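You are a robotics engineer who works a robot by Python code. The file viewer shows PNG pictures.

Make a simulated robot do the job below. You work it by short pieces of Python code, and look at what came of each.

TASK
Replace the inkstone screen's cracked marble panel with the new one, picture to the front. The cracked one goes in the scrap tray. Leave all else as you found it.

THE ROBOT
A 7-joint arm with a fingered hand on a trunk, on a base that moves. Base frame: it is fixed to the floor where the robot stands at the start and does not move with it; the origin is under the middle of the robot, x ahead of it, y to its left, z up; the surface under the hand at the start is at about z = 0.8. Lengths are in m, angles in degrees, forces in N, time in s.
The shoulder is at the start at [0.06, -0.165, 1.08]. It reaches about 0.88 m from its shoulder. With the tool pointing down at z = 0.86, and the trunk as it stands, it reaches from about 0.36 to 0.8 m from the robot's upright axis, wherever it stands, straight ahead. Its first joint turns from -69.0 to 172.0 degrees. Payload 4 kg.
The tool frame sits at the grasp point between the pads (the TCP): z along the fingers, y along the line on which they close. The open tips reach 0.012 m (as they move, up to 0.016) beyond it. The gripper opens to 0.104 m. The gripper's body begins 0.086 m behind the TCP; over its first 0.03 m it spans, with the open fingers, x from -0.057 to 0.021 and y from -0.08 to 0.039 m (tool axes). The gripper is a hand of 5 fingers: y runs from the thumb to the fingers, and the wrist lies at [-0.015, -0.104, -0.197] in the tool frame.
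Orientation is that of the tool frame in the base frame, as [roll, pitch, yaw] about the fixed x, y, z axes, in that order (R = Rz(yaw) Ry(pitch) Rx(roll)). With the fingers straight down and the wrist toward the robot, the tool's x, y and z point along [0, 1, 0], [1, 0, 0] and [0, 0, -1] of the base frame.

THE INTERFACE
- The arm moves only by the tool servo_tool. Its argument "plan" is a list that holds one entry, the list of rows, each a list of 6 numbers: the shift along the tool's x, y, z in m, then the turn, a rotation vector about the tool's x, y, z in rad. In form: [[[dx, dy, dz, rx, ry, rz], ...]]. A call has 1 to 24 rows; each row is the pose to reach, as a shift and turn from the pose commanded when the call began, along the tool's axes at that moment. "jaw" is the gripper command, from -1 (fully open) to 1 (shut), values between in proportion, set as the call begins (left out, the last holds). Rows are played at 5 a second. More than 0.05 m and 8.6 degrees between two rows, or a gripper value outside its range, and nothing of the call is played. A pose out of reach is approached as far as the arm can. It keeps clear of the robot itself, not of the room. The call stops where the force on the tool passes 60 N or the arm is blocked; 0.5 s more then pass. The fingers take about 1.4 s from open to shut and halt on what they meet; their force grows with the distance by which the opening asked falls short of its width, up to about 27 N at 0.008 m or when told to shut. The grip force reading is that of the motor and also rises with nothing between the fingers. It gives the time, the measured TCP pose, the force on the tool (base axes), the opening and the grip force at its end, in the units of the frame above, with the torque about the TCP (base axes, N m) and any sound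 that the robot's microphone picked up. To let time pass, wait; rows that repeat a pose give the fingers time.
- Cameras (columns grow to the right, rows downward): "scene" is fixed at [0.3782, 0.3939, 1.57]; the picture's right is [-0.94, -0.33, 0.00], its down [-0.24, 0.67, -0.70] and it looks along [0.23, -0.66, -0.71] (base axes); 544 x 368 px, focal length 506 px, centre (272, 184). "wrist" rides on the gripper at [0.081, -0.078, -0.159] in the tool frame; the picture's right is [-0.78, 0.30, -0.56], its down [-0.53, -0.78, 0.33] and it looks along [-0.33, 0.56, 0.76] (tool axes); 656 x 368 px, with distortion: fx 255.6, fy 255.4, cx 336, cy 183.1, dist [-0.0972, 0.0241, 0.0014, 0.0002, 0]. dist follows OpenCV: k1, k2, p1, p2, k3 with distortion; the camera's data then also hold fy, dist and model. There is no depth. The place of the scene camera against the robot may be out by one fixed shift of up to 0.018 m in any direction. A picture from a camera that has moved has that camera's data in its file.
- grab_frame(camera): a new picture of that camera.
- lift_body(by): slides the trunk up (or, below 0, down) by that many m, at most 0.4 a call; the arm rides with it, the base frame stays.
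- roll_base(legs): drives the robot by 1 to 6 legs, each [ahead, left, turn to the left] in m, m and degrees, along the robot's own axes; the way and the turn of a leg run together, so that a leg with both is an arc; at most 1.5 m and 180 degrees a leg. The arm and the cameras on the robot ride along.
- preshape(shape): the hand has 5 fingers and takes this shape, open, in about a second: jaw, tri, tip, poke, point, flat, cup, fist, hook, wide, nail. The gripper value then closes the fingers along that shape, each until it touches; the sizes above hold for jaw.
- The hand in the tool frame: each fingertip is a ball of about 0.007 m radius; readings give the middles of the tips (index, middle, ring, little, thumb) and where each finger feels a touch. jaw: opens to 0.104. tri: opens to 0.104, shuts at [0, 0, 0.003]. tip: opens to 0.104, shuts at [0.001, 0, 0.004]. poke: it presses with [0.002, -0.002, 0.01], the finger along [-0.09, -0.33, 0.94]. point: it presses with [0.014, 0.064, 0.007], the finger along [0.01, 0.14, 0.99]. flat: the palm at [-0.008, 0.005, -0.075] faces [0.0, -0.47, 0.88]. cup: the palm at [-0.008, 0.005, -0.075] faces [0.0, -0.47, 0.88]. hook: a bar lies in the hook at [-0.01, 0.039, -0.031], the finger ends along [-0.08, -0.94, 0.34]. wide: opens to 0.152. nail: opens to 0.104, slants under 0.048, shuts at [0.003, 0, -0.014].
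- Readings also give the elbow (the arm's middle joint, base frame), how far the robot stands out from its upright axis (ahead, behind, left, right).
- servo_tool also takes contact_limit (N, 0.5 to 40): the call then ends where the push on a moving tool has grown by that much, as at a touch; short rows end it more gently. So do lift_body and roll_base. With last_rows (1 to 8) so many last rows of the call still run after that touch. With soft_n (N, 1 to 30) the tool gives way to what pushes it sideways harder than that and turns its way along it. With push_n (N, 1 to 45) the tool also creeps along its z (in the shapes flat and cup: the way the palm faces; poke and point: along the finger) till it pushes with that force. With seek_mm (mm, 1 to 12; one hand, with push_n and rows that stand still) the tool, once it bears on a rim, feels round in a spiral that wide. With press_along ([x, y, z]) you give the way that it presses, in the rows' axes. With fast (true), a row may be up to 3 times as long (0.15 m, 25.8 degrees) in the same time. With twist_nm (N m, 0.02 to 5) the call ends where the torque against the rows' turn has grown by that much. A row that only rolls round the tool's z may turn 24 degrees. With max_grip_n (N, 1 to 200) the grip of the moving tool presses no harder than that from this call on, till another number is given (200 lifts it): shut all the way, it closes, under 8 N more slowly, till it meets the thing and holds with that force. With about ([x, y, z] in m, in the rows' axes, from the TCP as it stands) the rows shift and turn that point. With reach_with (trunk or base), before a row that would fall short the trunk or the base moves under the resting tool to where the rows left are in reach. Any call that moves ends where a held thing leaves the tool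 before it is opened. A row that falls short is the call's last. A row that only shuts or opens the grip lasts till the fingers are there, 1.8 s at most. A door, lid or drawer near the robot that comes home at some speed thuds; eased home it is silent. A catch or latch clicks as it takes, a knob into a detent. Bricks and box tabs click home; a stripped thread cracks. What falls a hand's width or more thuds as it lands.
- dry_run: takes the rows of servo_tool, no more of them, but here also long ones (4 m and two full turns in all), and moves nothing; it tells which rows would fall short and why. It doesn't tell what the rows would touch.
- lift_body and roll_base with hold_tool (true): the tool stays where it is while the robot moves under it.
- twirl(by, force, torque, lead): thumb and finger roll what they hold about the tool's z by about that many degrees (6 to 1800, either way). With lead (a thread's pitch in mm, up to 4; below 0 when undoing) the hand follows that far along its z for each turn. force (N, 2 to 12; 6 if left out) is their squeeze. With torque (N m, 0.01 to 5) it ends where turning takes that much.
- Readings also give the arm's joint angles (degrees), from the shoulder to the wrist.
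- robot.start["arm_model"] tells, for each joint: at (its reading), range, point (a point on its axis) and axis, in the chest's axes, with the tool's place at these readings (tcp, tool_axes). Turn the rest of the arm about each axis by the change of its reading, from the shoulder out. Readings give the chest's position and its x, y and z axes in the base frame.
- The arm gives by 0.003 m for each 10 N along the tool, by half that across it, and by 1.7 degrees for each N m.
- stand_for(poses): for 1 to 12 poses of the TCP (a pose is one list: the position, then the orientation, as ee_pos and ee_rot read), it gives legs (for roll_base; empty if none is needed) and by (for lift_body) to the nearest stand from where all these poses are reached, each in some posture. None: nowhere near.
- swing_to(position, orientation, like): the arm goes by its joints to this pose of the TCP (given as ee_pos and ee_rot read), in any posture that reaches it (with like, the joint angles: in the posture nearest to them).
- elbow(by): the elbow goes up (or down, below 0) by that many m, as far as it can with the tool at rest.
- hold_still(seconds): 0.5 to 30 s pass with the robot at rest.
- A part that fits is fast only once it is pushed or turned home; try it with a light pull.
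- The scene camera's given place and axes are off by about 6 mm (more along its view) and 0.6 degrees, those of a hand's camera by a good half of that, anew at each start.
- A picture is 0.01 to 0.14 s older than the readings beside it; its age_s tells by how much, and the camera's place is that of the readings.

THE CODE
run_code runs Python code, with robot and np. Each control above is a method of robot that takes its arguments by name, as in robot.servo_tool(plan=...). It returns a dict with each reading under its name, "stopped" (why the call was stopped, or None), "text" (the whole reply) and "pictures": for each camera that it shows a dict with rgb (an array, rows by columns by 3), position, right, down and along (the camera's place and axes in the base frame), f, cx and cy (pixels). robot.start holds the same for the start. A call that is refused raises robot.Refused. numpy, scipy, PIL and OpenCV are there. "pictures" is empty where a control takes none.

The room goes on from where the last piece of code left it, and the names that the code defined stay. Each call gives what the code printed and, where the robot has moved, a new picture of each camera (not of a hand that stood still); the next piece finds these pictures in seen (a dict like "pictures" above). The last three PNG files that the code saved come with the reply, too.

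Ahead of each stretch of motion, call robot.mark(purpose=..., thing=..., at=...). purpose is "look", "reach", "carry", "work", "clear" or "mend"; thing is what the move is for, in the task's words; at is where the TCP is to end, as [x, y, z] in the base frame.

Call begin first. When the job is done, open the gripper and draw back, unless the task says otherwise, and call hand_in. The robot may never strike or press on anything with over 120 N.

Request:
begin()

```text
The code runs in /workdir/runs/start0.
t: 0.0
ee_pos: [0.4078, -0.3259, 1.0514]
ee_rot: [-179.9, -0.1, 90.0]
wrist_force: [0.0, -1.0, 0.4]
wrist_torque: [0.0, 0.01, -0.01]
gripper_width: 0.1036
gripper_force: 0.0
shape: jaw
fingertips: [[0.0055, 0.0586, 0.0038], [-0.0109, 0.0585, 0.0037], [-0.0279, 0.0591, -0.0002], [-0.043, 0.0568, -0.0198], [0.0002, -0.059, 0.0019]]
joint angles: [27.8, 109.1, -4.0, 124.7, 98.5, -68.5, 33.9]
elbow: [0.0265, -0.4855, 1.1871]
trunk travel left (down, up): [-0.575, 0.335]
robot x, y, heading: [-0.0003, 0.0012, 0.0]
stands out: [0.484, 0.24, 0.24, 0.568]
chest position: [0.0004, -0.0035, 1.0809]
chest axes: [[1.0, 0.0, -0.0009], [0.0, 1.0, 0.0037], [0.0009, -0.0037, 1.0]]
at 0 s; pictures: scene, wrist
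```

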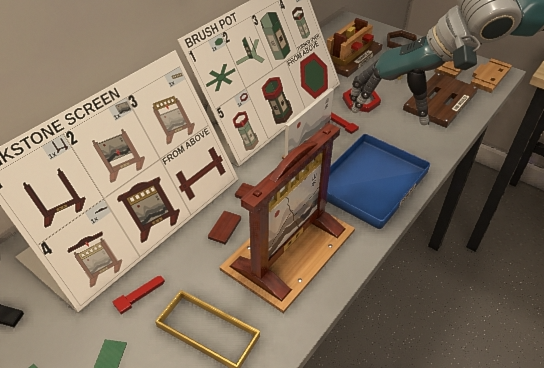

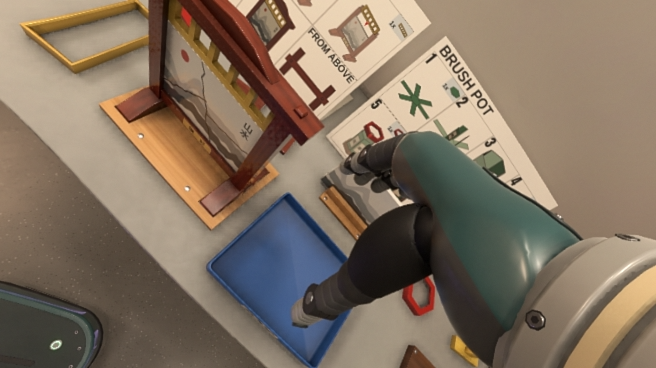

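```python
from PIL import Image
import cv2, json
print(robot.start.keys())
for k,v in robot.start.items():
    if k!='pictures': print(k, v)
for c,p in robot.start['pictures'].items():
    print(c,{k:v for k,v in p.items() if k!='rgb'})
def save(rgb,name,box=None,s=3):
    im=Image.fromarray(rgb)
    if box: im=im.crop(box)
    im=im.resize((int(im.width*s),int(im.height*s)),Image.LANCZOS)
    im.save(name)
P0=robot.start['pictures']
save(P0['scene']['rgb'],'a.png',s=3)
save(P0['wrist']['rgb'],'b.png',s=2.5)
save(P0['scene']['rgb'],'c.png',(0,50,250,320),s=5)
```

```text
dict_keys(['stopped', 'text', 't', 'ee_pos', 'ee_rot', 'wrist_force', 'wrist_torque', 'gripper_width', 'gripper_force', 'shape', 'fingertips', 'joint angles', 'elbow', 'trunk travel left (down, up)', 'robot x, y, heading', 'stands out', 'chest position', 'chest axes', 'pictures', 'arm_model'])
stopped None
text t: 0.0
ee_pos: [0.4078, -0.3259, 1.0514]
ee_rot: [-179.9, -0.1, 90.0]
wrist_force: [0.0, -1.0, 0.4]
wrist_torque: [0.0, 0.01, -0.01]
gripper_width: 0.1036
gripper_force: 0.0
shape: jaw
fingertips: [[0.0055, 0.0586, 0.0038], [-0.0109, 0.0585, 0.0037], [-0.0279, 0.0591, -0.0002], [-0.043, 0.0568, -0.0198], [0.0002, -0.059, 0.0019]]
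joint angles: [27.8, 109.1, -4.0, 124.7, 98.5, -68.5, 33.9]
elbow: [0.0265, -0.4855, 1.1871]
trunk travel left (down, up): [-0.575, 0.335]
robot x, y, heading: [-0.0003, 0.0012, 0.0]
stands out: [0.484, 0.24, 0.24, 0.568]
chest position: [0.0004, -0.0035, 1.0809]
chest axes: [[1.0, 0.0, -0.0009], [0.0, 1.0, 0.0037], [0.0009, -0.0037, 1.0]]
t 0.0
ee_pos [0.4078, -0.3259, 1.0514]
ee_rot [-179.9, -0.1, 90.0]
wrist_force [0.0, -1.0, 0.4]
wrist_torque [0.0, 0.01, -0.01]
gripper_width 0.1036
gripper_force 0.0
shape jaw
fingertips [[0.0055, 0.0586, 0.0038], [-0.0109, 0.0585, 0.0037], [-0.0279, 0.0591, -0.0002], [-0.043, 0.0568, -0.0198], [0.0002, -0.059, 0.0019]]
joint angles [27.8, 109.1, -4.0, 124.7, 98.5, -68.5, 33.9]
elbow [0.0265, -0.4855, 1.1871]
trunk travel left (down, up) [-0.575, 0.335]
robot x, y, heading [-0.0003, 0.0012, 0.0]
stands out [0.484, 0.24, 0.24, 0.568]
chest position [0.0004, -0.0035, 1.0809]
chest axes [[1.0, 0.0, -0.0009], [0.0, 1.0, 0.0037], [0.0009, -0.0037, 1.0]]
arm_model {'at': [27.84, 109.13, -4.02, 124.67, 98.51, -68.47, 33.9], 'range': [[-66.0, 170.0], [-23.0, 147.0], [-147.0, 147.0], [2.0, 144.0], [-164.0, 164.0], [-115.0, 115.0], [-172.0, 172.0]], 'point': [[0.059, -0.091, 0.0003], [0.059, -0.161, 0.0006], [0.0434, -0.2573, 0.0305], [0.0252, -0.4823, 0.1084], [0.1188, -0.4449, 0.1352], [0.3011, -0.332, 0.1719], [0.3342, -0.3322, 0.128]], 'axis': [[0.0, -1.0, 0.0037], [-0.8838, -0.0017, -0.4678], [-0.1533, -0.9437, 0.2931], [-0.379, 0.3301, 0.8645], [0.8378, 0.5191, 0.169], [0.4447, -0.8285, 0.3402], [0.602, -0.0047, -0.7985]], 'slides': [False, False, False, False, False, False, False], 'tcp': [0.4056, -0.3181, -0.0254], 'tool_axes': [[0.0008, 1.0, -0.0053], [1.0, -0.0008, 0.0003], [0.0002, -0.0053, -1.0]]}
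scene {'position': array([0.3782, 0.3939, 1.57  ]), 'right': array([-0.943 , -0.3329,  0.    ]), 'down': array([-0.2371,  0.6716, -0.7019]), 'along': array([ 0.2337, -0.6619, -0.7122]), 'f': 505.5, 'cx': 272.0, 'cy': 184.0, 'age_s': 0.069}
wrist {'position': array([ 0.3289, -0.2433,  1.2088]), 'right': array([ 0.2964, -0.778 ,  0.5539]), 'down': array([-0.7772, -0.5336, -0.3337]), 'along': array([ 0.5552, -0.3317, -0.7628]), 'f': 255.6, 'cx': 336.0, 'cy': 183.1, 'fy': 255.4, 'dist': array([-0.0972,  0.0241,  0.0014,  0.0002,  0.    ]), 'model': 'radial', 'age_s': 0.033}
at 0 s; pictures: a.png, b.png, c.png
```

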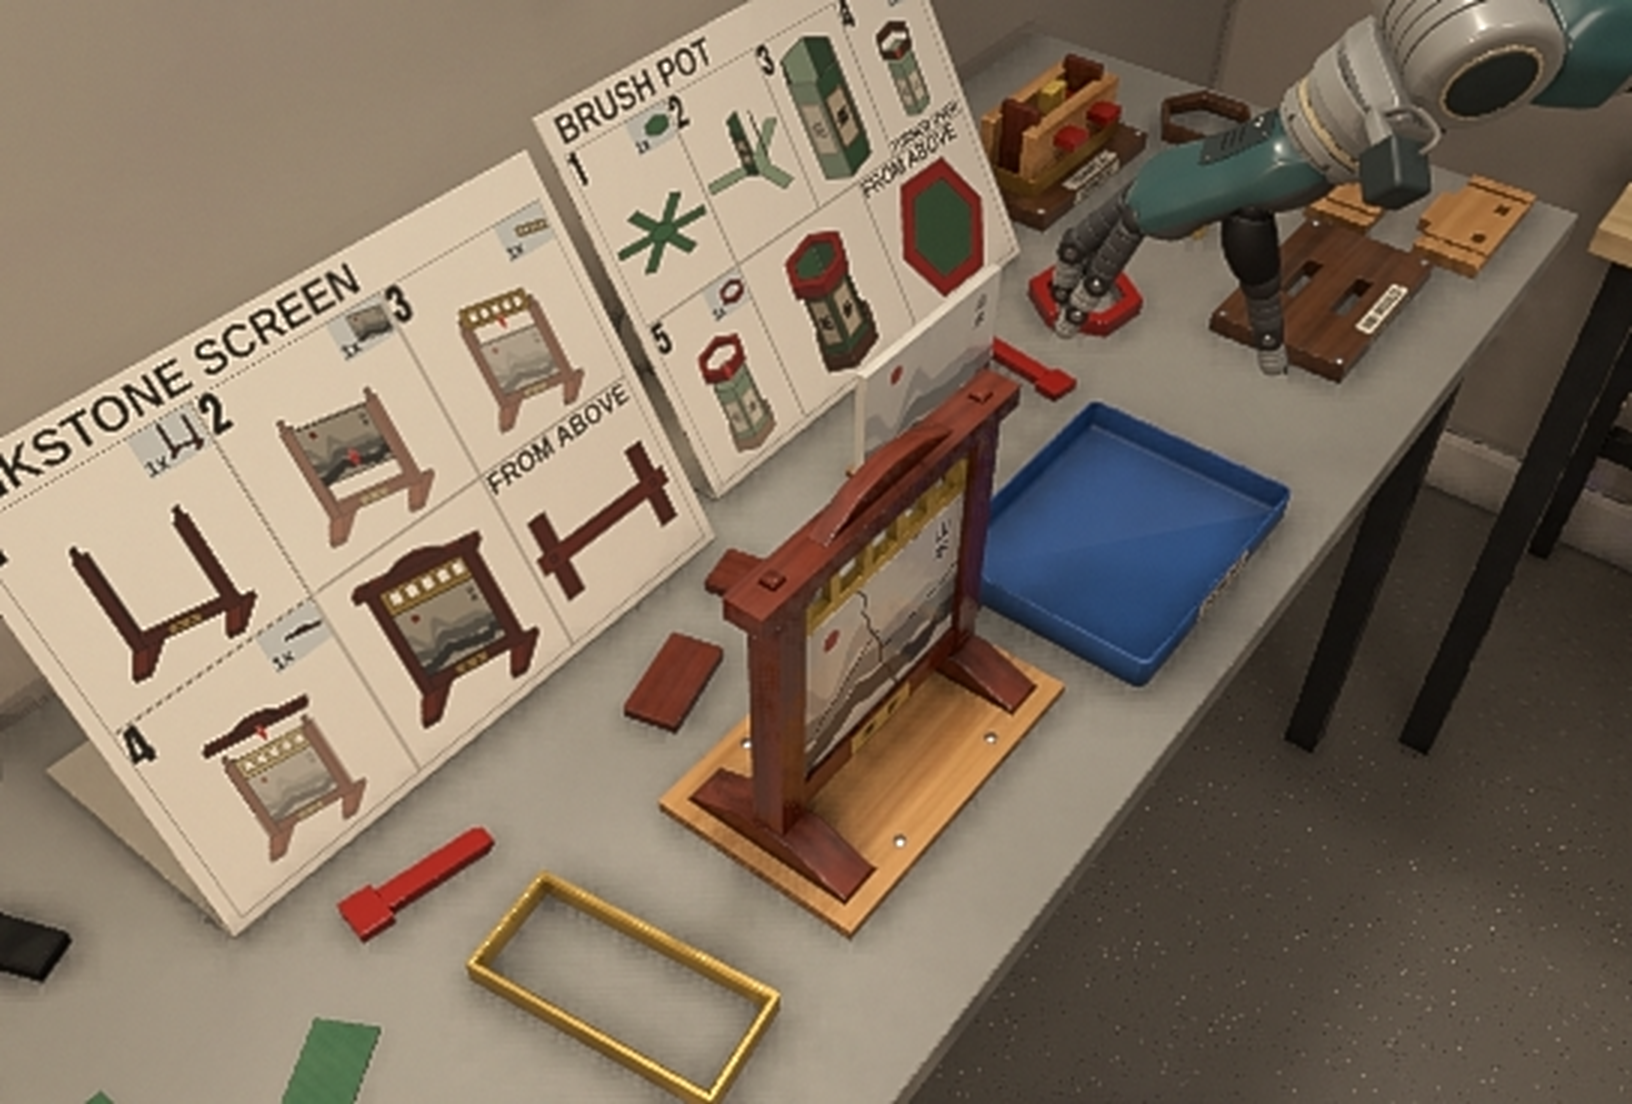

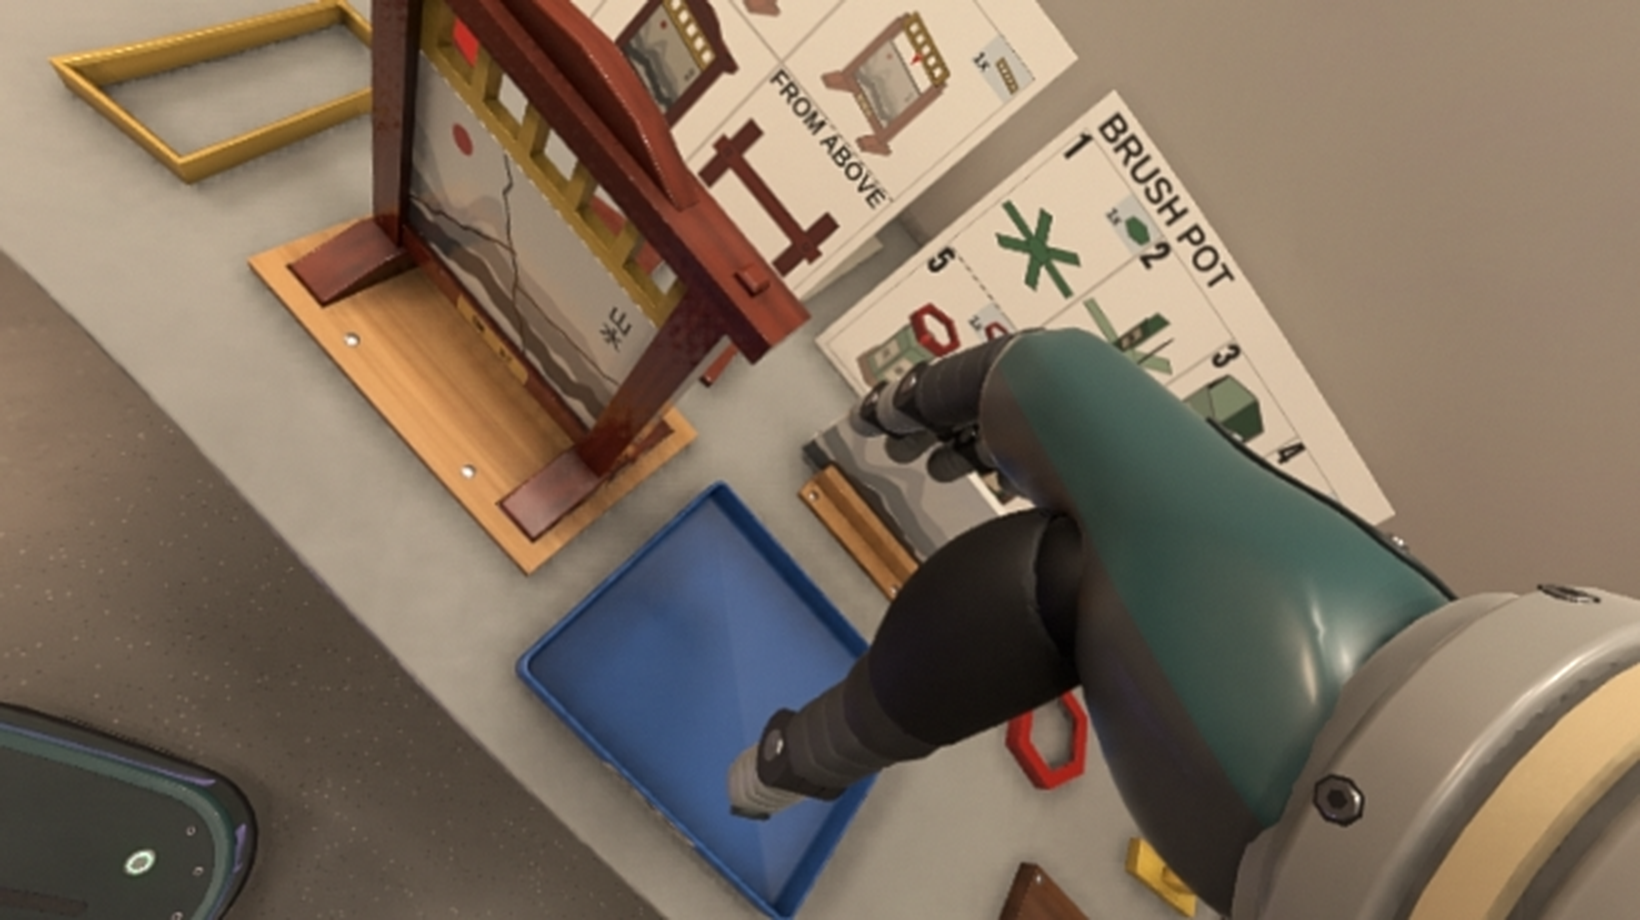

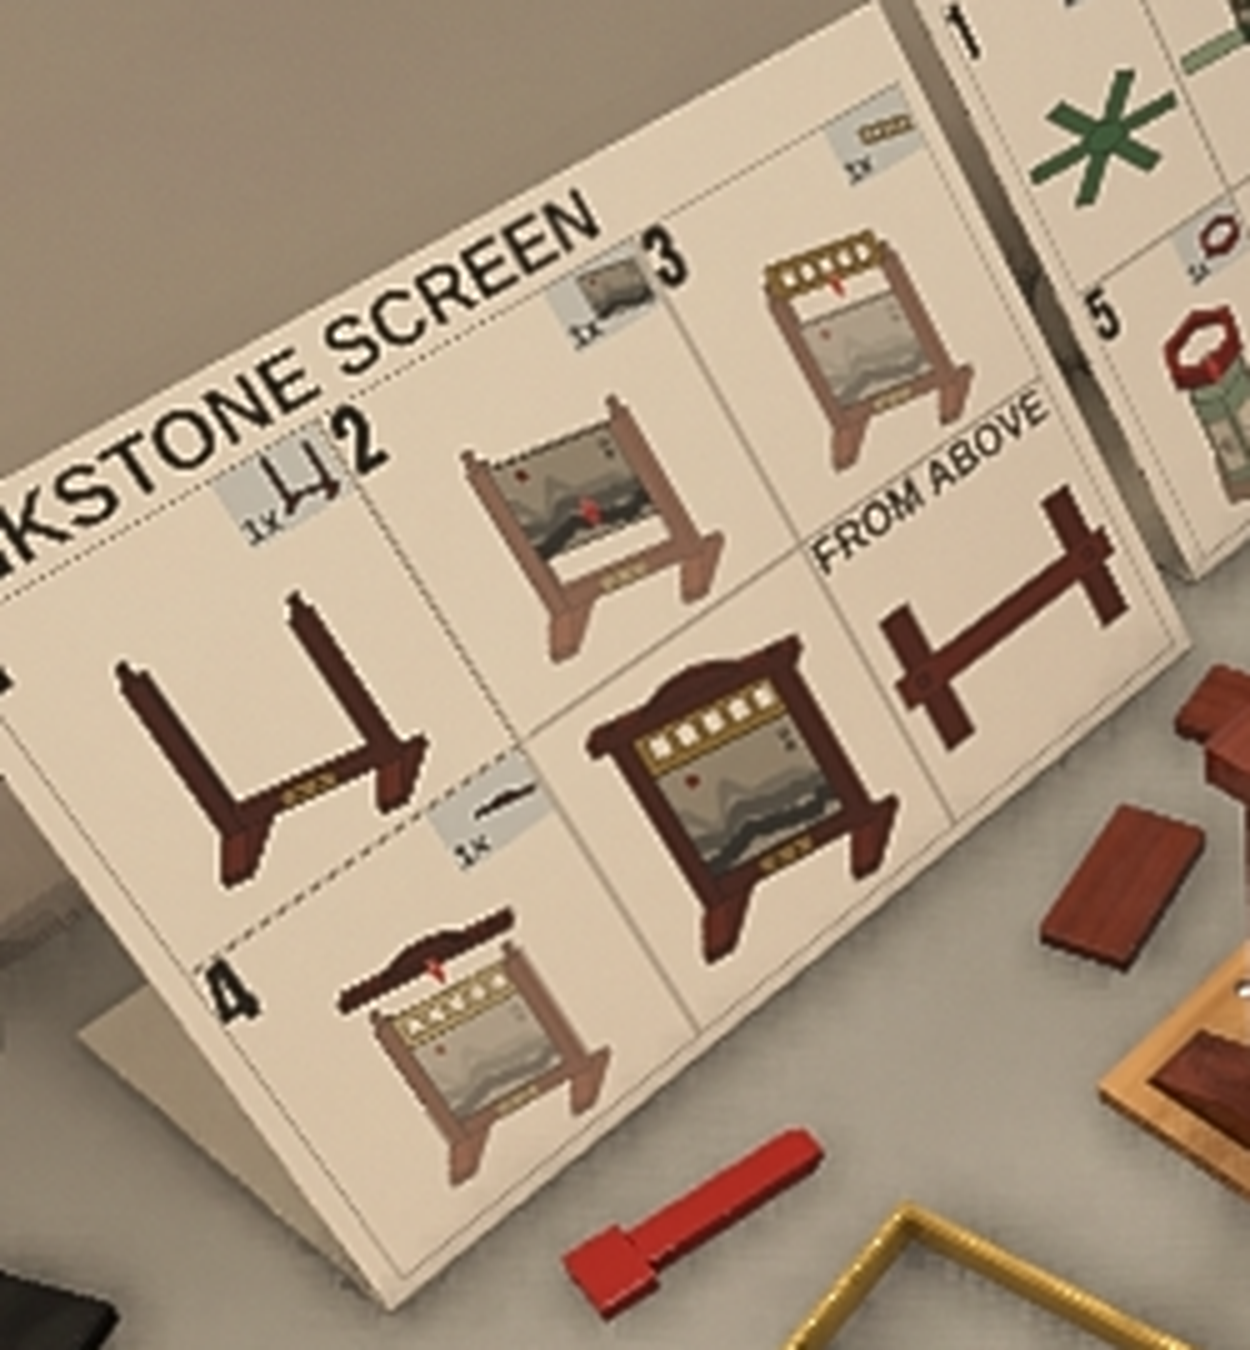

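```python
from scipy.spatial.transform import Rotation as Rot
def grab(cam,n=6):
    fr=[robot.grab_frame(camera=cam)['pictures'][cam] for _ in range(n)]
    p=dict(fr[-1]); p['rgb']=np.mean([f['rgb'].astype(float) for f in fr],0).round().astype(np.uint8)
    return p
S0=grab('scene',8); W0=grab('wrist',8)
from PIL import ImageDraw
def zoom(p,name,box,s=6,grid=10,pts=None,lines=None,gamma=0.8):
    rgb=p['rgb'] if isinstance(p,dict) else p
    rgb=(255*(rgb/255.)**gamma).astype(np.uint8)
    im=Image.fromarray(rgb).crop(box)
    im=im.resize((int(im.width*s),int(im.height*s)),Image.BICUBIC)
    d=ImageDraw.Draw(im)
    T=lambda u,v:((u-box[0]+0.5)*s,(v-box[1]+0.5)*s)
    if grid:
        for u in range(int(np.ceil(box[0]/grid))*grid,box[2],grid):
            x=T(u,0)[0]; d.line([(x,0),(x,8)],fill=(0,255,255)); d.text((x+2,8),str(u),fill=(0,255,255))
        for v in range(int(np.ceil(box[1]/grid))*grid,box[3],grid):
            y=T(0,v)[1]; d.line([(0,y),(8,y)],fill=(0,255,255)); d.text((10,y-5),str(v),fill=(0,255,255))
        for u in range(int(np.ceil(box[0]/grid))*grid,box[2],grid):
            for v in range(int(np.ceil(box[1]/grid))*grid,box[3],grid):
                x,y=T(u,v); d.ellipse([x-1,y-1,x+1,y+1],fill=(0,255,255))
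    if pts is not None:
        for q in pts:
            x,y=T(*q); d.ellipse([x-3,y-3,x+3,y+3],outline=(0,255,0))
    if lines is not None:
        for L in lines:
            d.line([T(*q) for q in L],fill=(0,255,0),width=1)
    im.save(name)
zoom(S0,'a.png',(210,80,370,320),s=6)
zoom(W0,'b.png',(90,0,400,250),s=5)
```

```text
at 0 s; pictures: a.png, b.png
```

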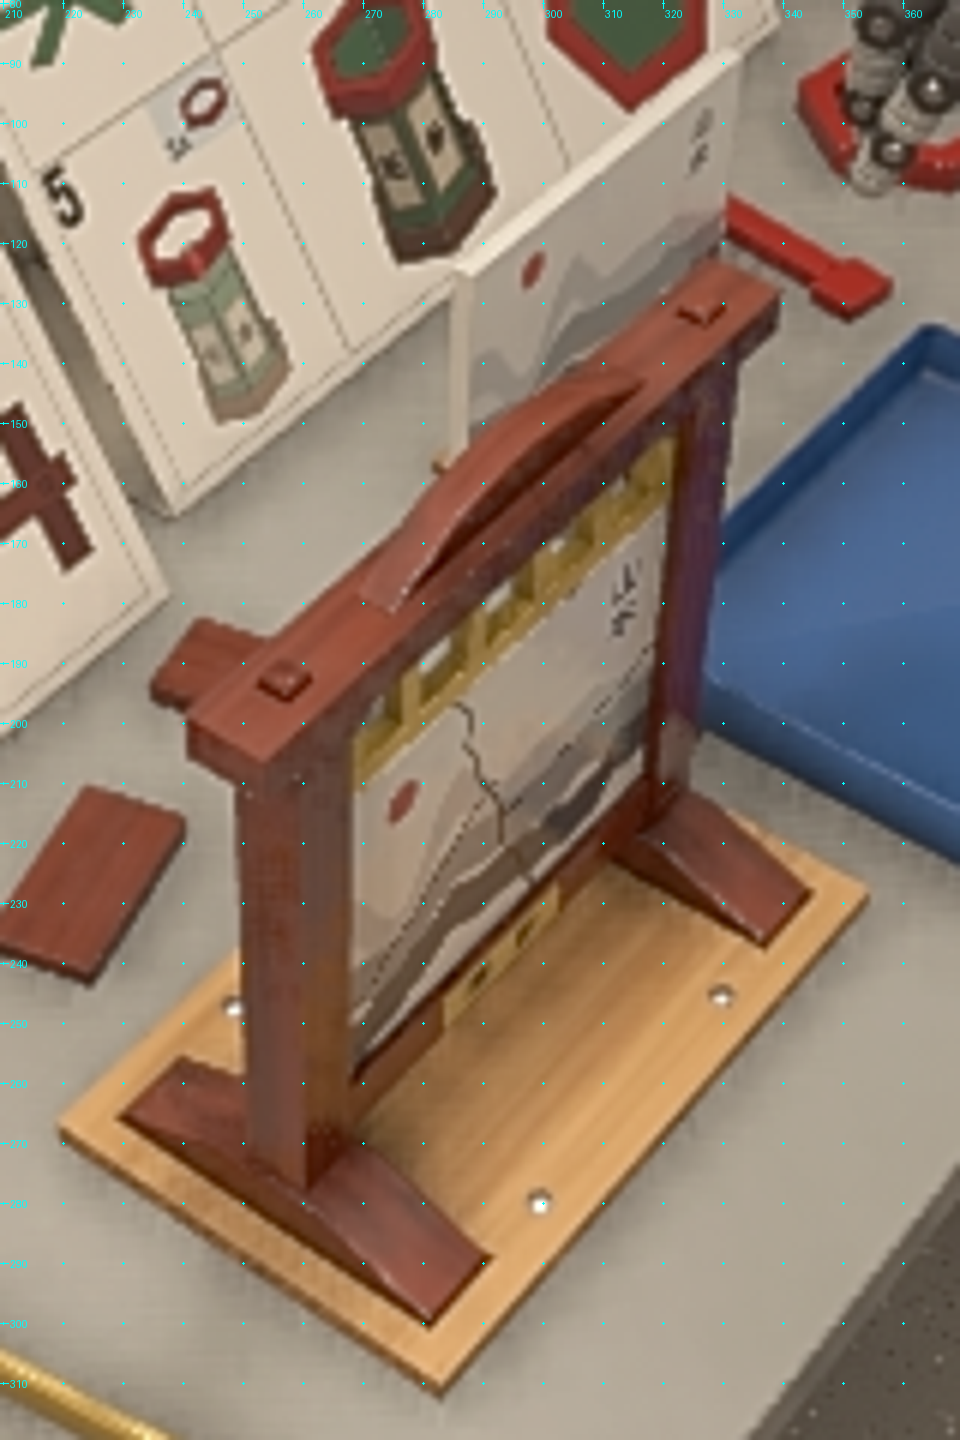

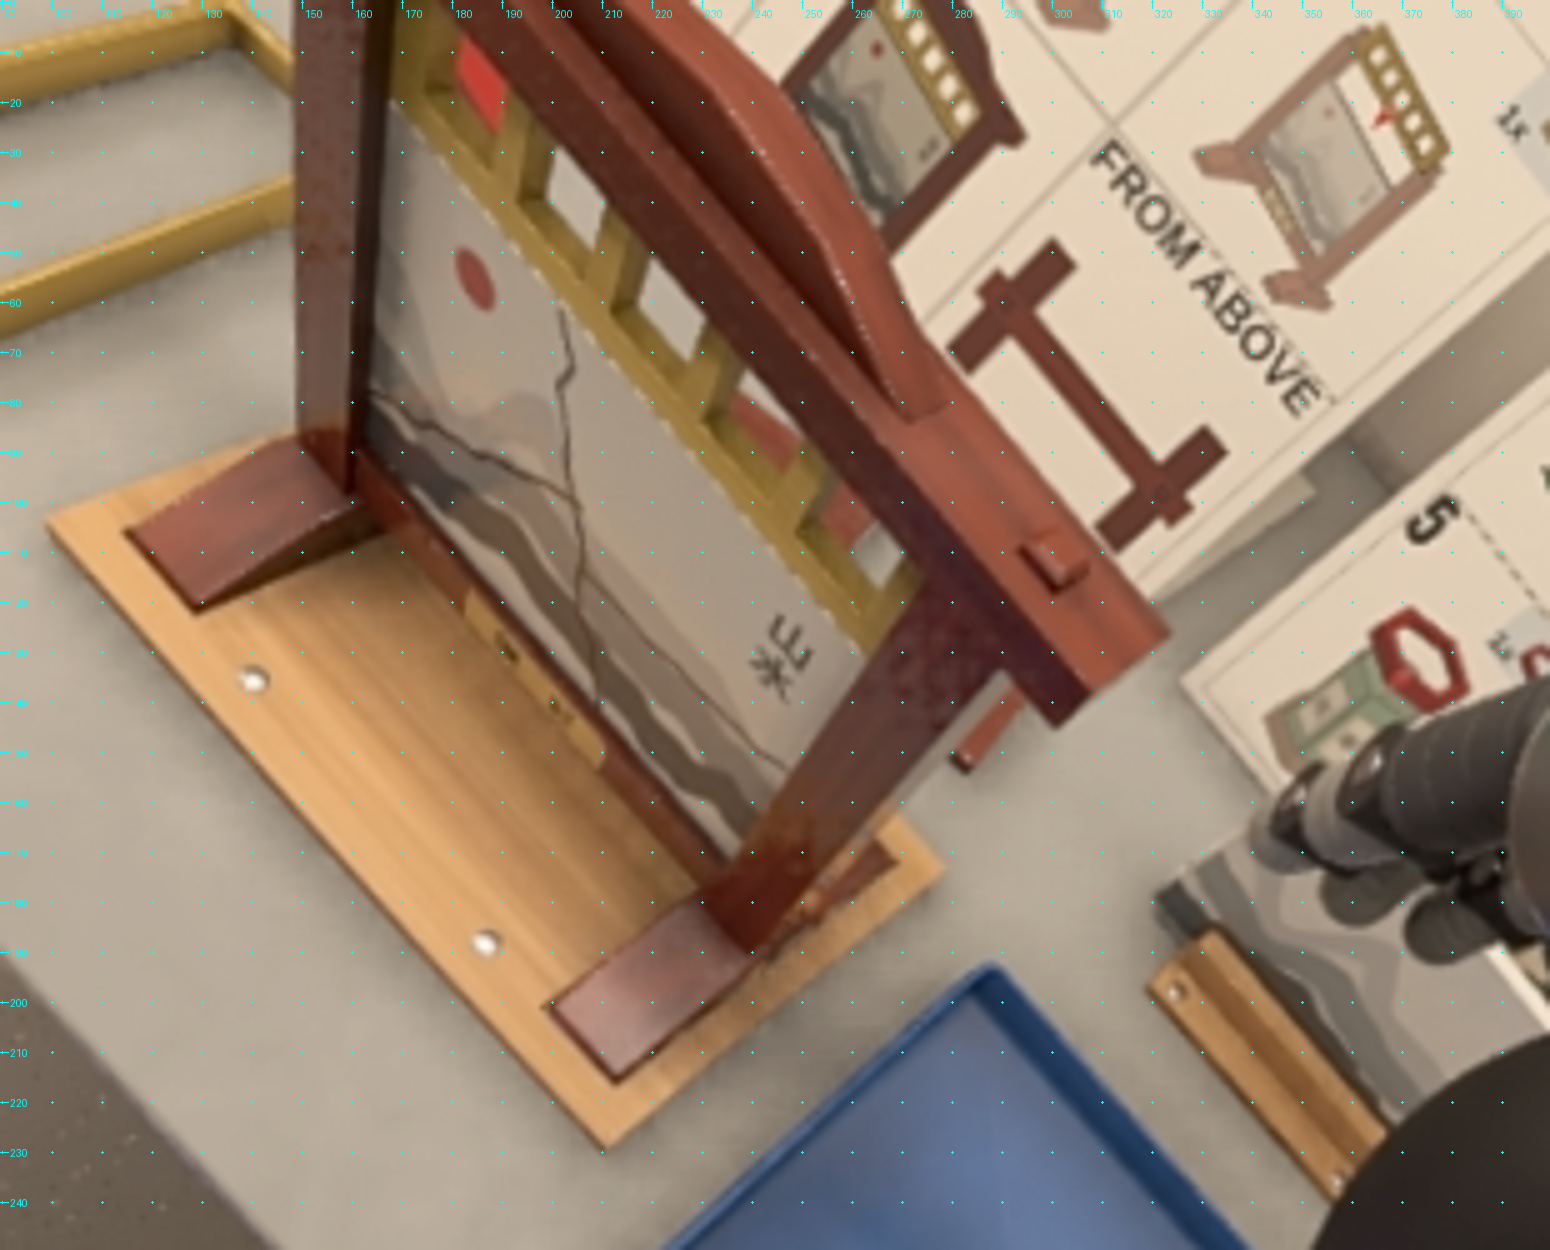

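```python
np.set_printoptions(precision=4,suppress=True,linewidth=150)
def Kd(p):
    K=np.array([[p['f'],0,p['cx']],[0,p.get('fy',p['f']),p['cy']],[0,0,1.]]); return K,np.array(p.get('dist',np.zeros(5)),float)
def camR(p):
    M=np.array([p['right'],p['down'],p['along']]).T
    U,_,V=np.linalg.svd(M); return U@V
def ray(p,uv):
    K,d=Kd(p)
    n=cv2.undistortPointsIter(np.array([[uv]],float),K,d,None,None,(3,50,1e-9))[0,0]
    v=camR(p)@np.array([n[0],n[1],1]); return np.array(p['position']),v/np.linalg.norm(v)
def proj(p,X):
    K,d=Kd(p); X=np.atleast_2d(np.array(X,float)); Xc=(X-p['position'])@camR(p)
    return cv2.projectPoints(Xc,np.zeros(3),np.zeros(3),K,d)[0][:,0]
def onz(p,uv,z):
    o,v=ray(p,uv); return o+v*(z-o[2])/v[2]
def tri(obs):
    A=np.zeros((3,3));b=np.zeros(3);rs=[ray(p,uv) for p,uv in obs]
    for o,v in rs:
        M=np.eye(3)-np.outer(v,v);A+=M;b+=M@o
    X=np.linalg.solve(A,b)
    return X,[np.linalg.norm(np.cross(X-o,v)) for o,v in rs]
def uz(box,s): return lambda x,y:(x/s+box[0]-0.5,y/s+box[1]-0.5)
a=uz((210,80),6); b=uz((90,0),5)
pairs={'boardFL':(a(440,1385),b(47,516)),'boardFR':(a(868,888),b(608,1146)),'screwL':(a(540,1203),b(253,680)),'screwR':(a(721,996),b(486,943)),
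'railRF':(a(780,293),b(1092,692)),'railRB':(a(712,258),b(1170,633)),'tenR':(a(701,308),b(1058,556)),'footRR':(a(812,890),b(617,1083)),'footRL':(a(765,947),b(545,1007)),
'footLR':(a(492,1259),b(197,611)),'footLL':(a(430,1326),b(124,531)),'sun':(a(403,801),b(476,279)),'trayBL':(None,None)}
for k,(u,v) in pairs.items():
    if u is None: continue
    X,e=tri([(S0,u),(W0,v)]); print(k,X,np.round(e,4))
zoom(S0,'a.png',(270,0,544,240),s=6)
zoom(W0,'b.png',(190,130,500,368),s=5)
```

```text
boardFL [ 0.506  -0.0333  0.8105] [0.0042 0.0042]
boardFR [ 0.4324 -0.2588  0.8012] [0.0056 0.0056]
screwL [ 0.4974 -0.1018  0.8084] [0.0046 0.0046]
screwR [ 0.4666 -0.1975  0.8041] [0.0052 0.0052]
railRF [ 0.4934 -0.2811  1.0198] [0.001 0.001]
railRB [ 0.5161 -0.2888  1.0217] [0.0001 0.0001]
tenR [ 0.5119 -0.2613  1.025 ] [0.0007 0.0007]
footRR [ 0.4498 -0.2513  0.8017] [0.0053 0.0053]
footRL [ 0.4585 -0.2217  0.8036] [0.0051 0.0051]
footLR [ 0.5053 -0.0781  0.8097] [0.004 0.004]
footLL [ 0.5144 -0.0496  0.8115] [0.0045 0.0045]
sun [ 0.5501 -0.121   0.9489] [0.0028 0.0028]
at 0 s; pictures: a.png, b.png
```

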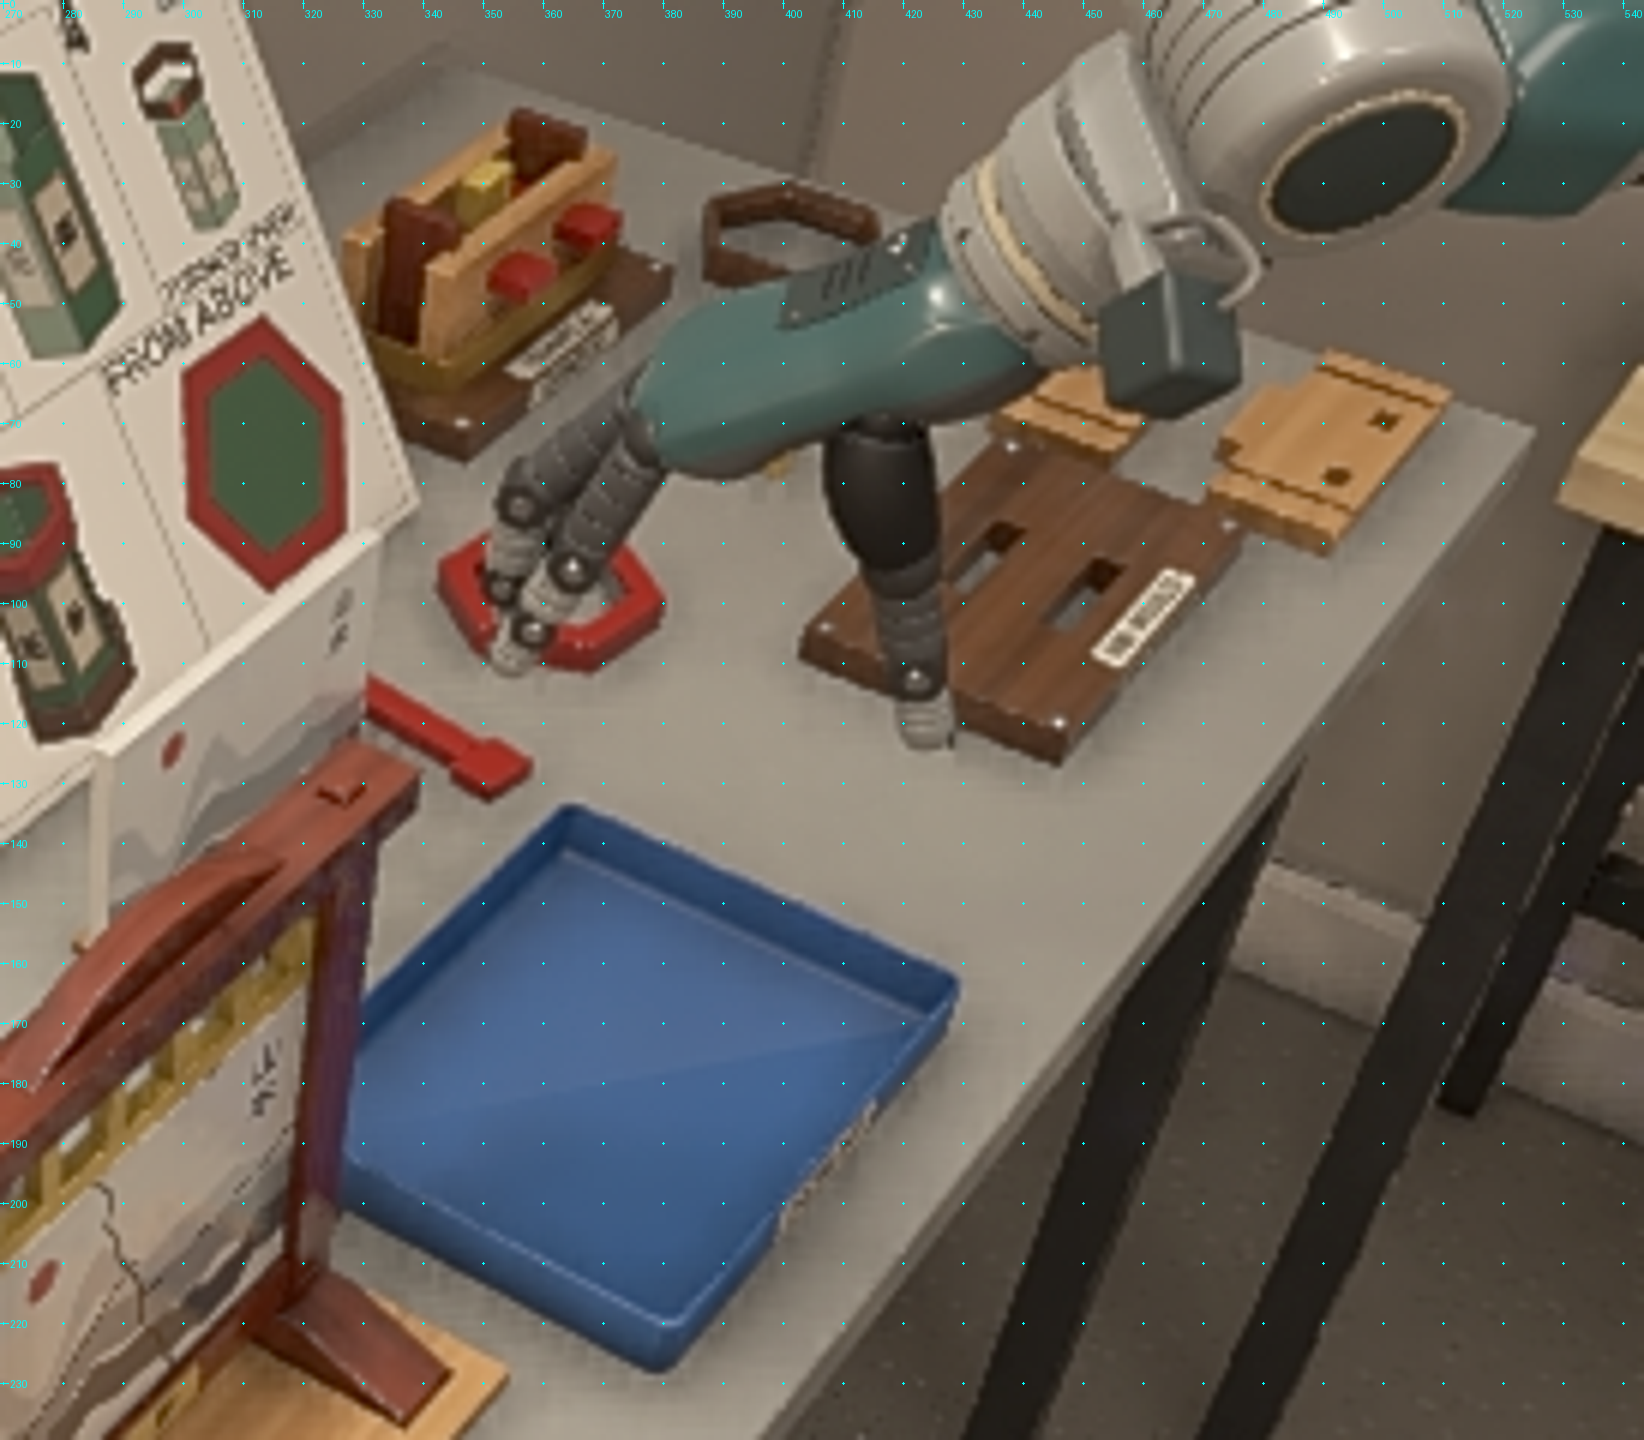

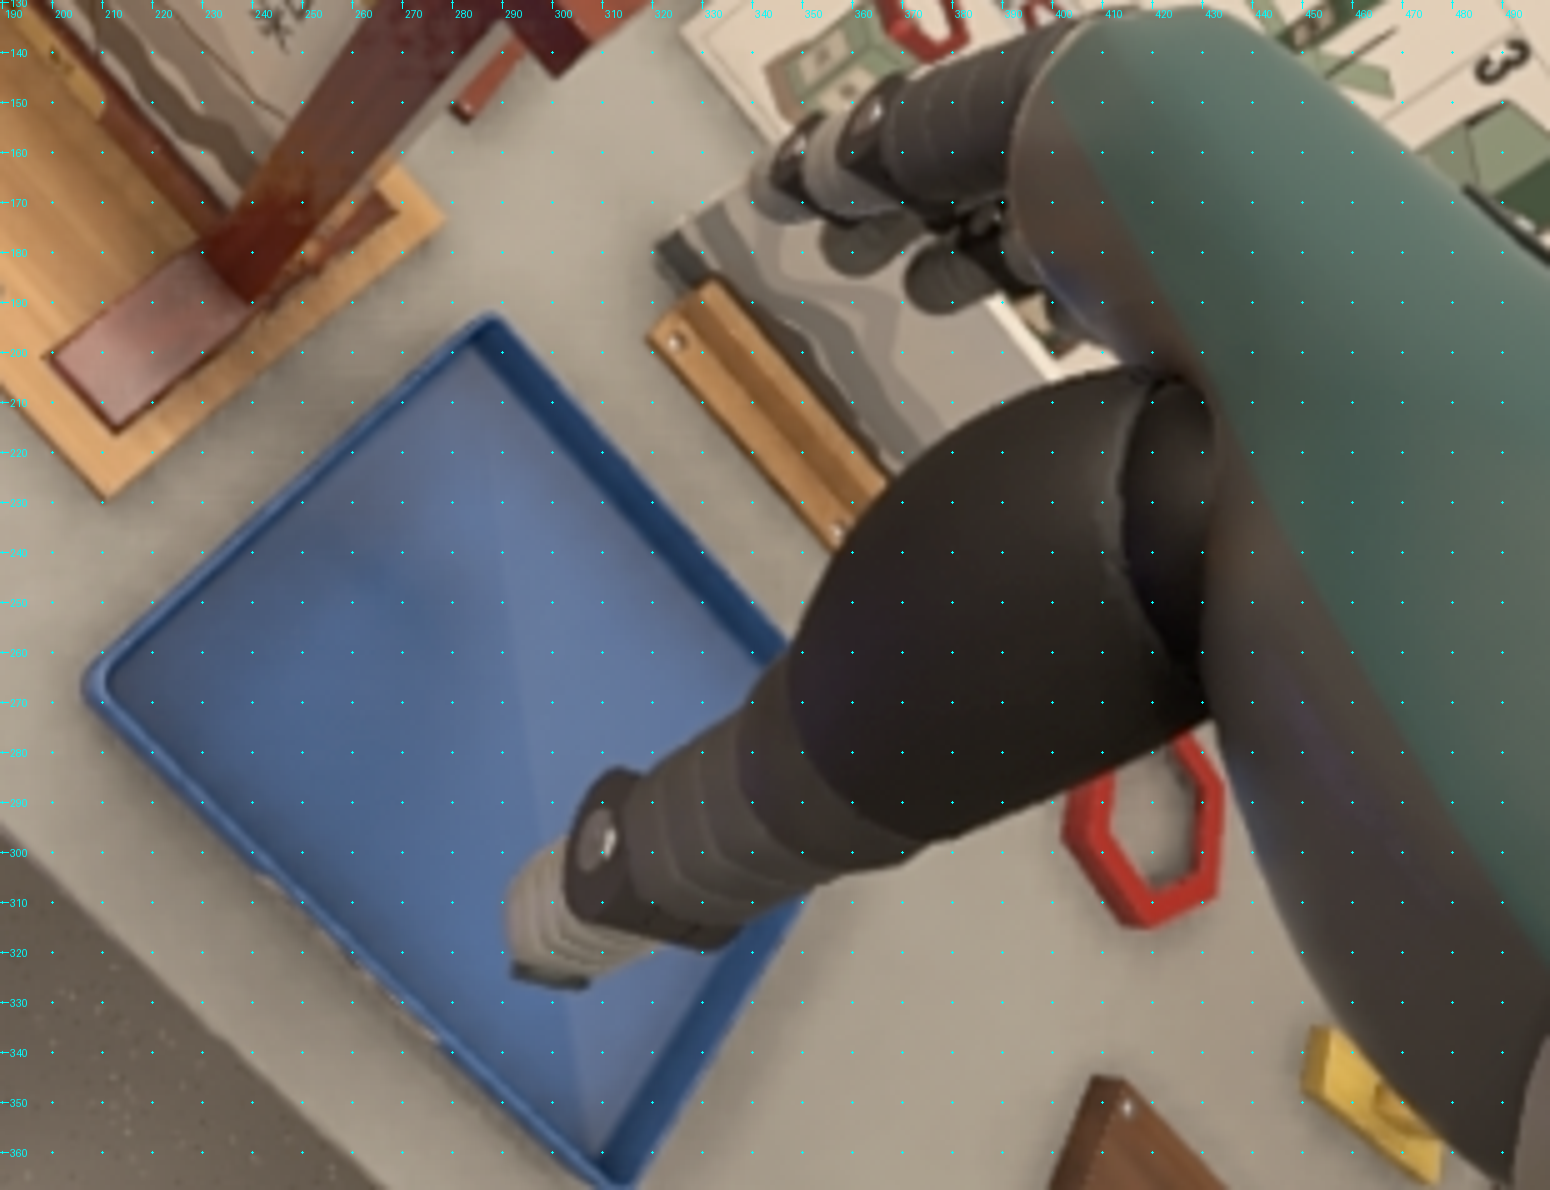

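```python
from scipy.optimize import least_squares
def poseR(r): return Rot.from_euler('xyz',r['ee_rot'],degrees=True).as_matrix()
st=robot.start
R0=poseR(st); p0=np.array(st['ee_pos'])
tips=np.array(st['fingertips'])@R0.T+p0
print(tips); print(proj(S0,tips)); print(proj(W0,tips))
zoom(S0,'a.png',(335,70,445,135),s=12,pts=proj(S0,tips))
zoom(W0,'b.png',(280,140,420,340),s=6,pts=proj(W0,tips))
```

```text
[[ 0.4664 -0.3204  1.0475]
 [ 0.4663 -0.3368  1.0476]
 [ 0.4669 -0.3538  1.0514]
 [ 0.4646 -0.3689  1.071 ]
 [ 0.3488 -0.3257  1.0496]]
[[362.3091 105.8121]
 [364.4017 100.405 ]
 [366.4064  93.0635]
 [371.0031  79.1869]
 [432.8341 117.191 ]]
[[348.9229 169.5951]
 [362.7787 179.671 ]
 [379.3862 187.7111]
 [406.4383 191.7099]
 [307.6106 310.5876]]
at 0 s; pictures: a.png, b.png
```

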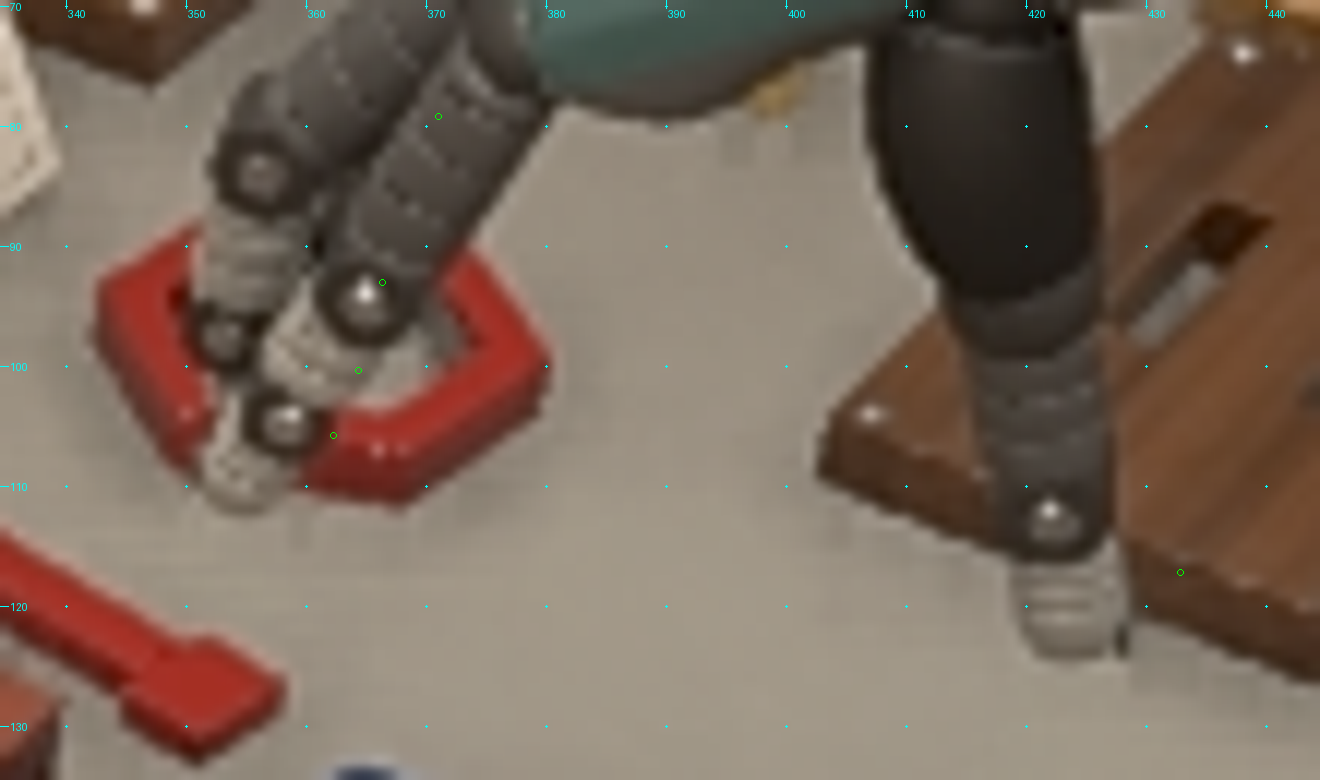

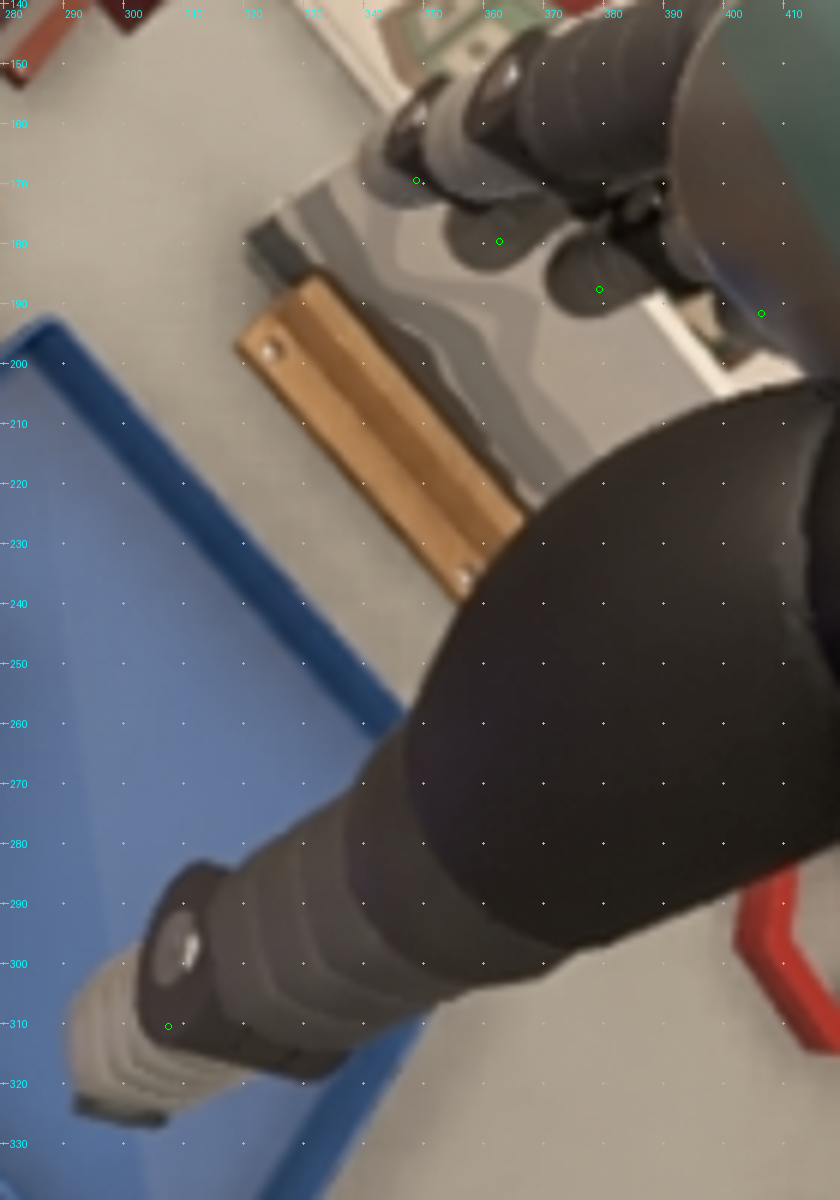

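```python
# generic bundle
WT_pos=R0.T@(W0['position']-p0); WT_R=R0.T@camR(W0)
print(WT_pos, WT_R.T)
def Rz(d): return Rot.from_euler('z',d,degrees=True).as_matrix()
par={'sx':(0,.012),'sy':(0,.012),'sz':(0,.012),'sa':(0,.007),'sb':(0,.007),'sc':(0,.007),
     'wx':(0,.0025),'wy':(0,.0025),'wz':(0,.0025),'wa':(0,.005),'wb':(0,.005),'wc':(0,.005),
     'cx':(.535,1),'cy':(-.17,1),'psi':(-18,100),'bx':(.07,1),'by':(.12,1),'zb':(.806,1),'scx':(.05,1),'scy':(.05,1),
     'fx':(.058,1),'fi':(.075,1),'fo':(.105,1),'zf':(.808,1),'rx':(.012,1),'ry':(.115,1),'zr':(1.02,1),'zrb':(1.005,1),'ty':(.09,1),'zt':(1.024,1),
     'sunx':(-.004,.004),'suny':(.05,1),'sunz':(.95,1)}
def L(q,x,y,z): return np.array([q['cx'],q['cy'],0])+Rz(q['psi'])@np.array([x,y,z])
LM={'boardFL':lambda q:L(q,-q['bx'],q['by'],q['zb']),'boardFR':lambda q:L(q,-q['bx'],-q['by'],q['zb']),
'boardBL':lambda q:L(q,q['bx'],q['by'],q['zb']),'boardBR':lambda q:L(q,q['bx'],-q['by'],q['zb']),
'screwL':lambda q:L(q,-q['scx'],q['scy'],q['zb']+.0005),'screwR':lambda q:L(q,-q['scx'],-q['scy'],q['zb']+.0005),'screwBL':lambda q:L(q,q['scx'],q['scy'],q['zb']+.0005),'screwBR':lambda q:L(q,q['scx'],-q['scy'],q['zb']+.0005),
'railRF':lambda q:L(q,-q['rx'],-q['ry'],q['zr']),'railRB':lambda q:L(q,q['rx'],-q['ry'],q['zr']),'railLF':lambda q:L(q,-q['rx'],q['ry'],q['zr']),'railLB':lambda q:L(q,q['rx'],q['ry'],q['zr']),
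'railRFb':lambda q:L(q,-q['rx'],-q['ry'],q['zrb']),'railLBb':lambda q:L(q,q['rx'],q['ry'],q['zrb']),'railLFb':lambda q:L(q,-q['rx'],q['ry'],q['zrb']),
'tenR':lambda q:L(q,0,-q['ty'],q['zt']),'tenL':lambda q:L(q,0,q['ty'],q['zt']),
'footRR':lambda q:L(q,-q['fx'],-q['fo'],q['zf']),'footRL':lambda q:L(q,-q['fx'],-q['fi'],q['zf']),'footLR':lambda q:L(q,-q['fx'],q['fi'],q['zf']),'footLL':lambda q:L(q,-q['fx'],q['fo'],q['zf']),
'sun':lambda q:L(q,q['sunx'],q['suny'],q['sunz'])}
def corr(p,q):
    p=dict(p); R=camR(p)
    if 'dist' in p:
        Rt=R@WT_R.T
        p['position']=np.array(p['position'])+Rt@np.array([q['wx'],q['wy'],q['wz']])
        R=R@Rot.from_rotvec([q['wa'],q['wb'],q['wc']]).as_matrix()
    else:
        p['position']=np.array(p['position'])+np.array([q['sx'],q['sy'],q['sz']])
        R=R@Rot.from_rotvec([q['sa'],q['sb'],q['sc']]).as_matrix()
    p['right'],p['down'],p['along']=R.T; return p
PIC={'S0':S0,'W0':W0}
OBS=[]
for k,(u,v) in pairs.items():
    if u is None: continue
    OBS+= [('S0',k,u,.5),('W0',k,v,.5)]
OBS+=[('S0','boardBL',a(60,1124),.5),('S0','screwBL',a(233,1008),.5),('S0','railLB',a(187,722),.5),('S0','railLF',a(263,762),.5),('S0','tenL',a(286,677),.5),
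      ('S0','railLBb',a(188,757),.7),('W0','boardBR',b(945,870),.5),('W0','railRFb',b(1056,727),.5)]
OBS+=[('S0',tips[0],(354.8,108.8),.8),('S0',tips[4],(423.5,120.5),1.0),('W0',tips[0],(347,166.7),.7),('W0',tips[1],(361,177),.7),('W0',tips[2],(377.5,185),.7)]
EXTRA=[]
def solve(verbose=True):
    keys=list(par); x0=np.array([par[k][0] for k in keys]); sg=np.array([par[k][1] for k in keys])
    def res(x):
        q=dict(zip(keys,x)); cp={k:corr(p,q) for k,p in PIC.items()}
        r=[(proj(cp[c],LM[l](q) if isinstance(l,str) else l)[0]-uv)/s for c,l,uv,s in OBS]
        return np.concatenate(r+[np.atleast_1d(f(q,cp)) for f in EXTRA]+[(x-x0)/sg])
    s=least_squares(res,x0,x_scale=np.minimum(sg,.01),loss='soft_l1')
    q=dict(zip(keys,s.x)); C=np.linalg.inv(s.jac.T@s.jac)
    if verbose:
        print('; '.join(f'{k} {q[k]:.4f}±{np.sqrt(C[i,i]):.4f}' for i,k in enumerate(keys)))
        r=res(s.x)
        for i,(c,l,uv,sg_) in enumerate(OBS):
            e=r[2*i:2*i+2]*sg_
            if np.linalg.norm(e)>1.0: print(c,l,e.round(1))
    return q
Q=solve()
def loc(X,q=None):
    q=q or Q; return Rz(-q['psi'])@(np.array(X)-[q['cx'],q['cy'],0])
```

```text
[ 0.0829 -0.0792 -0.1571] [[-0.7771  0.2954 -0.5558]
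 [-0.5342 -0.7766  0.3341]
 [-0.333   0.5565  0.7612]]
sx -0.0053±0.0048; sy 0.0123±0.0092; sz 0.0067±0.0068; sa 0.0085±0.0053; sb 0.0114±0.0051; sc -0.0025±0.0042; wx -0.0024±0.0015; wy 0.0005±0.0017; wz 0.0015±0.0015; wa -0.0046±0.0052; wb 0.0034±0.0039; wc -0.0047±0.0048; cx 0.5310±0.0020; cy -0.1744±0.0016; psi -18.7314±0.3331; bx 0.0733±0.0010; by 0.1179±0.0015; zb 0.8092±0.0045; scx 0.0601±0.0009; scy 0.0500±0.0007; fx 0.0600±0.0009; fi 0.0750±0.0010; fo 0.1052±0.0013; zf 0.8104±0.0044; rx 0.0123±0.0004; ry 0.1174±0.0015; zr 1.0303±0.0017; zrb 1.0158±0.0020; ty 0.0938±0.0013; zt 1.0333±0.0018; sunx -0.0043±0.0008; suny 0.0486±0.0008; sunz 0.9506±0.0028
at 0 s; pictures: none, as the robot has not moved
```

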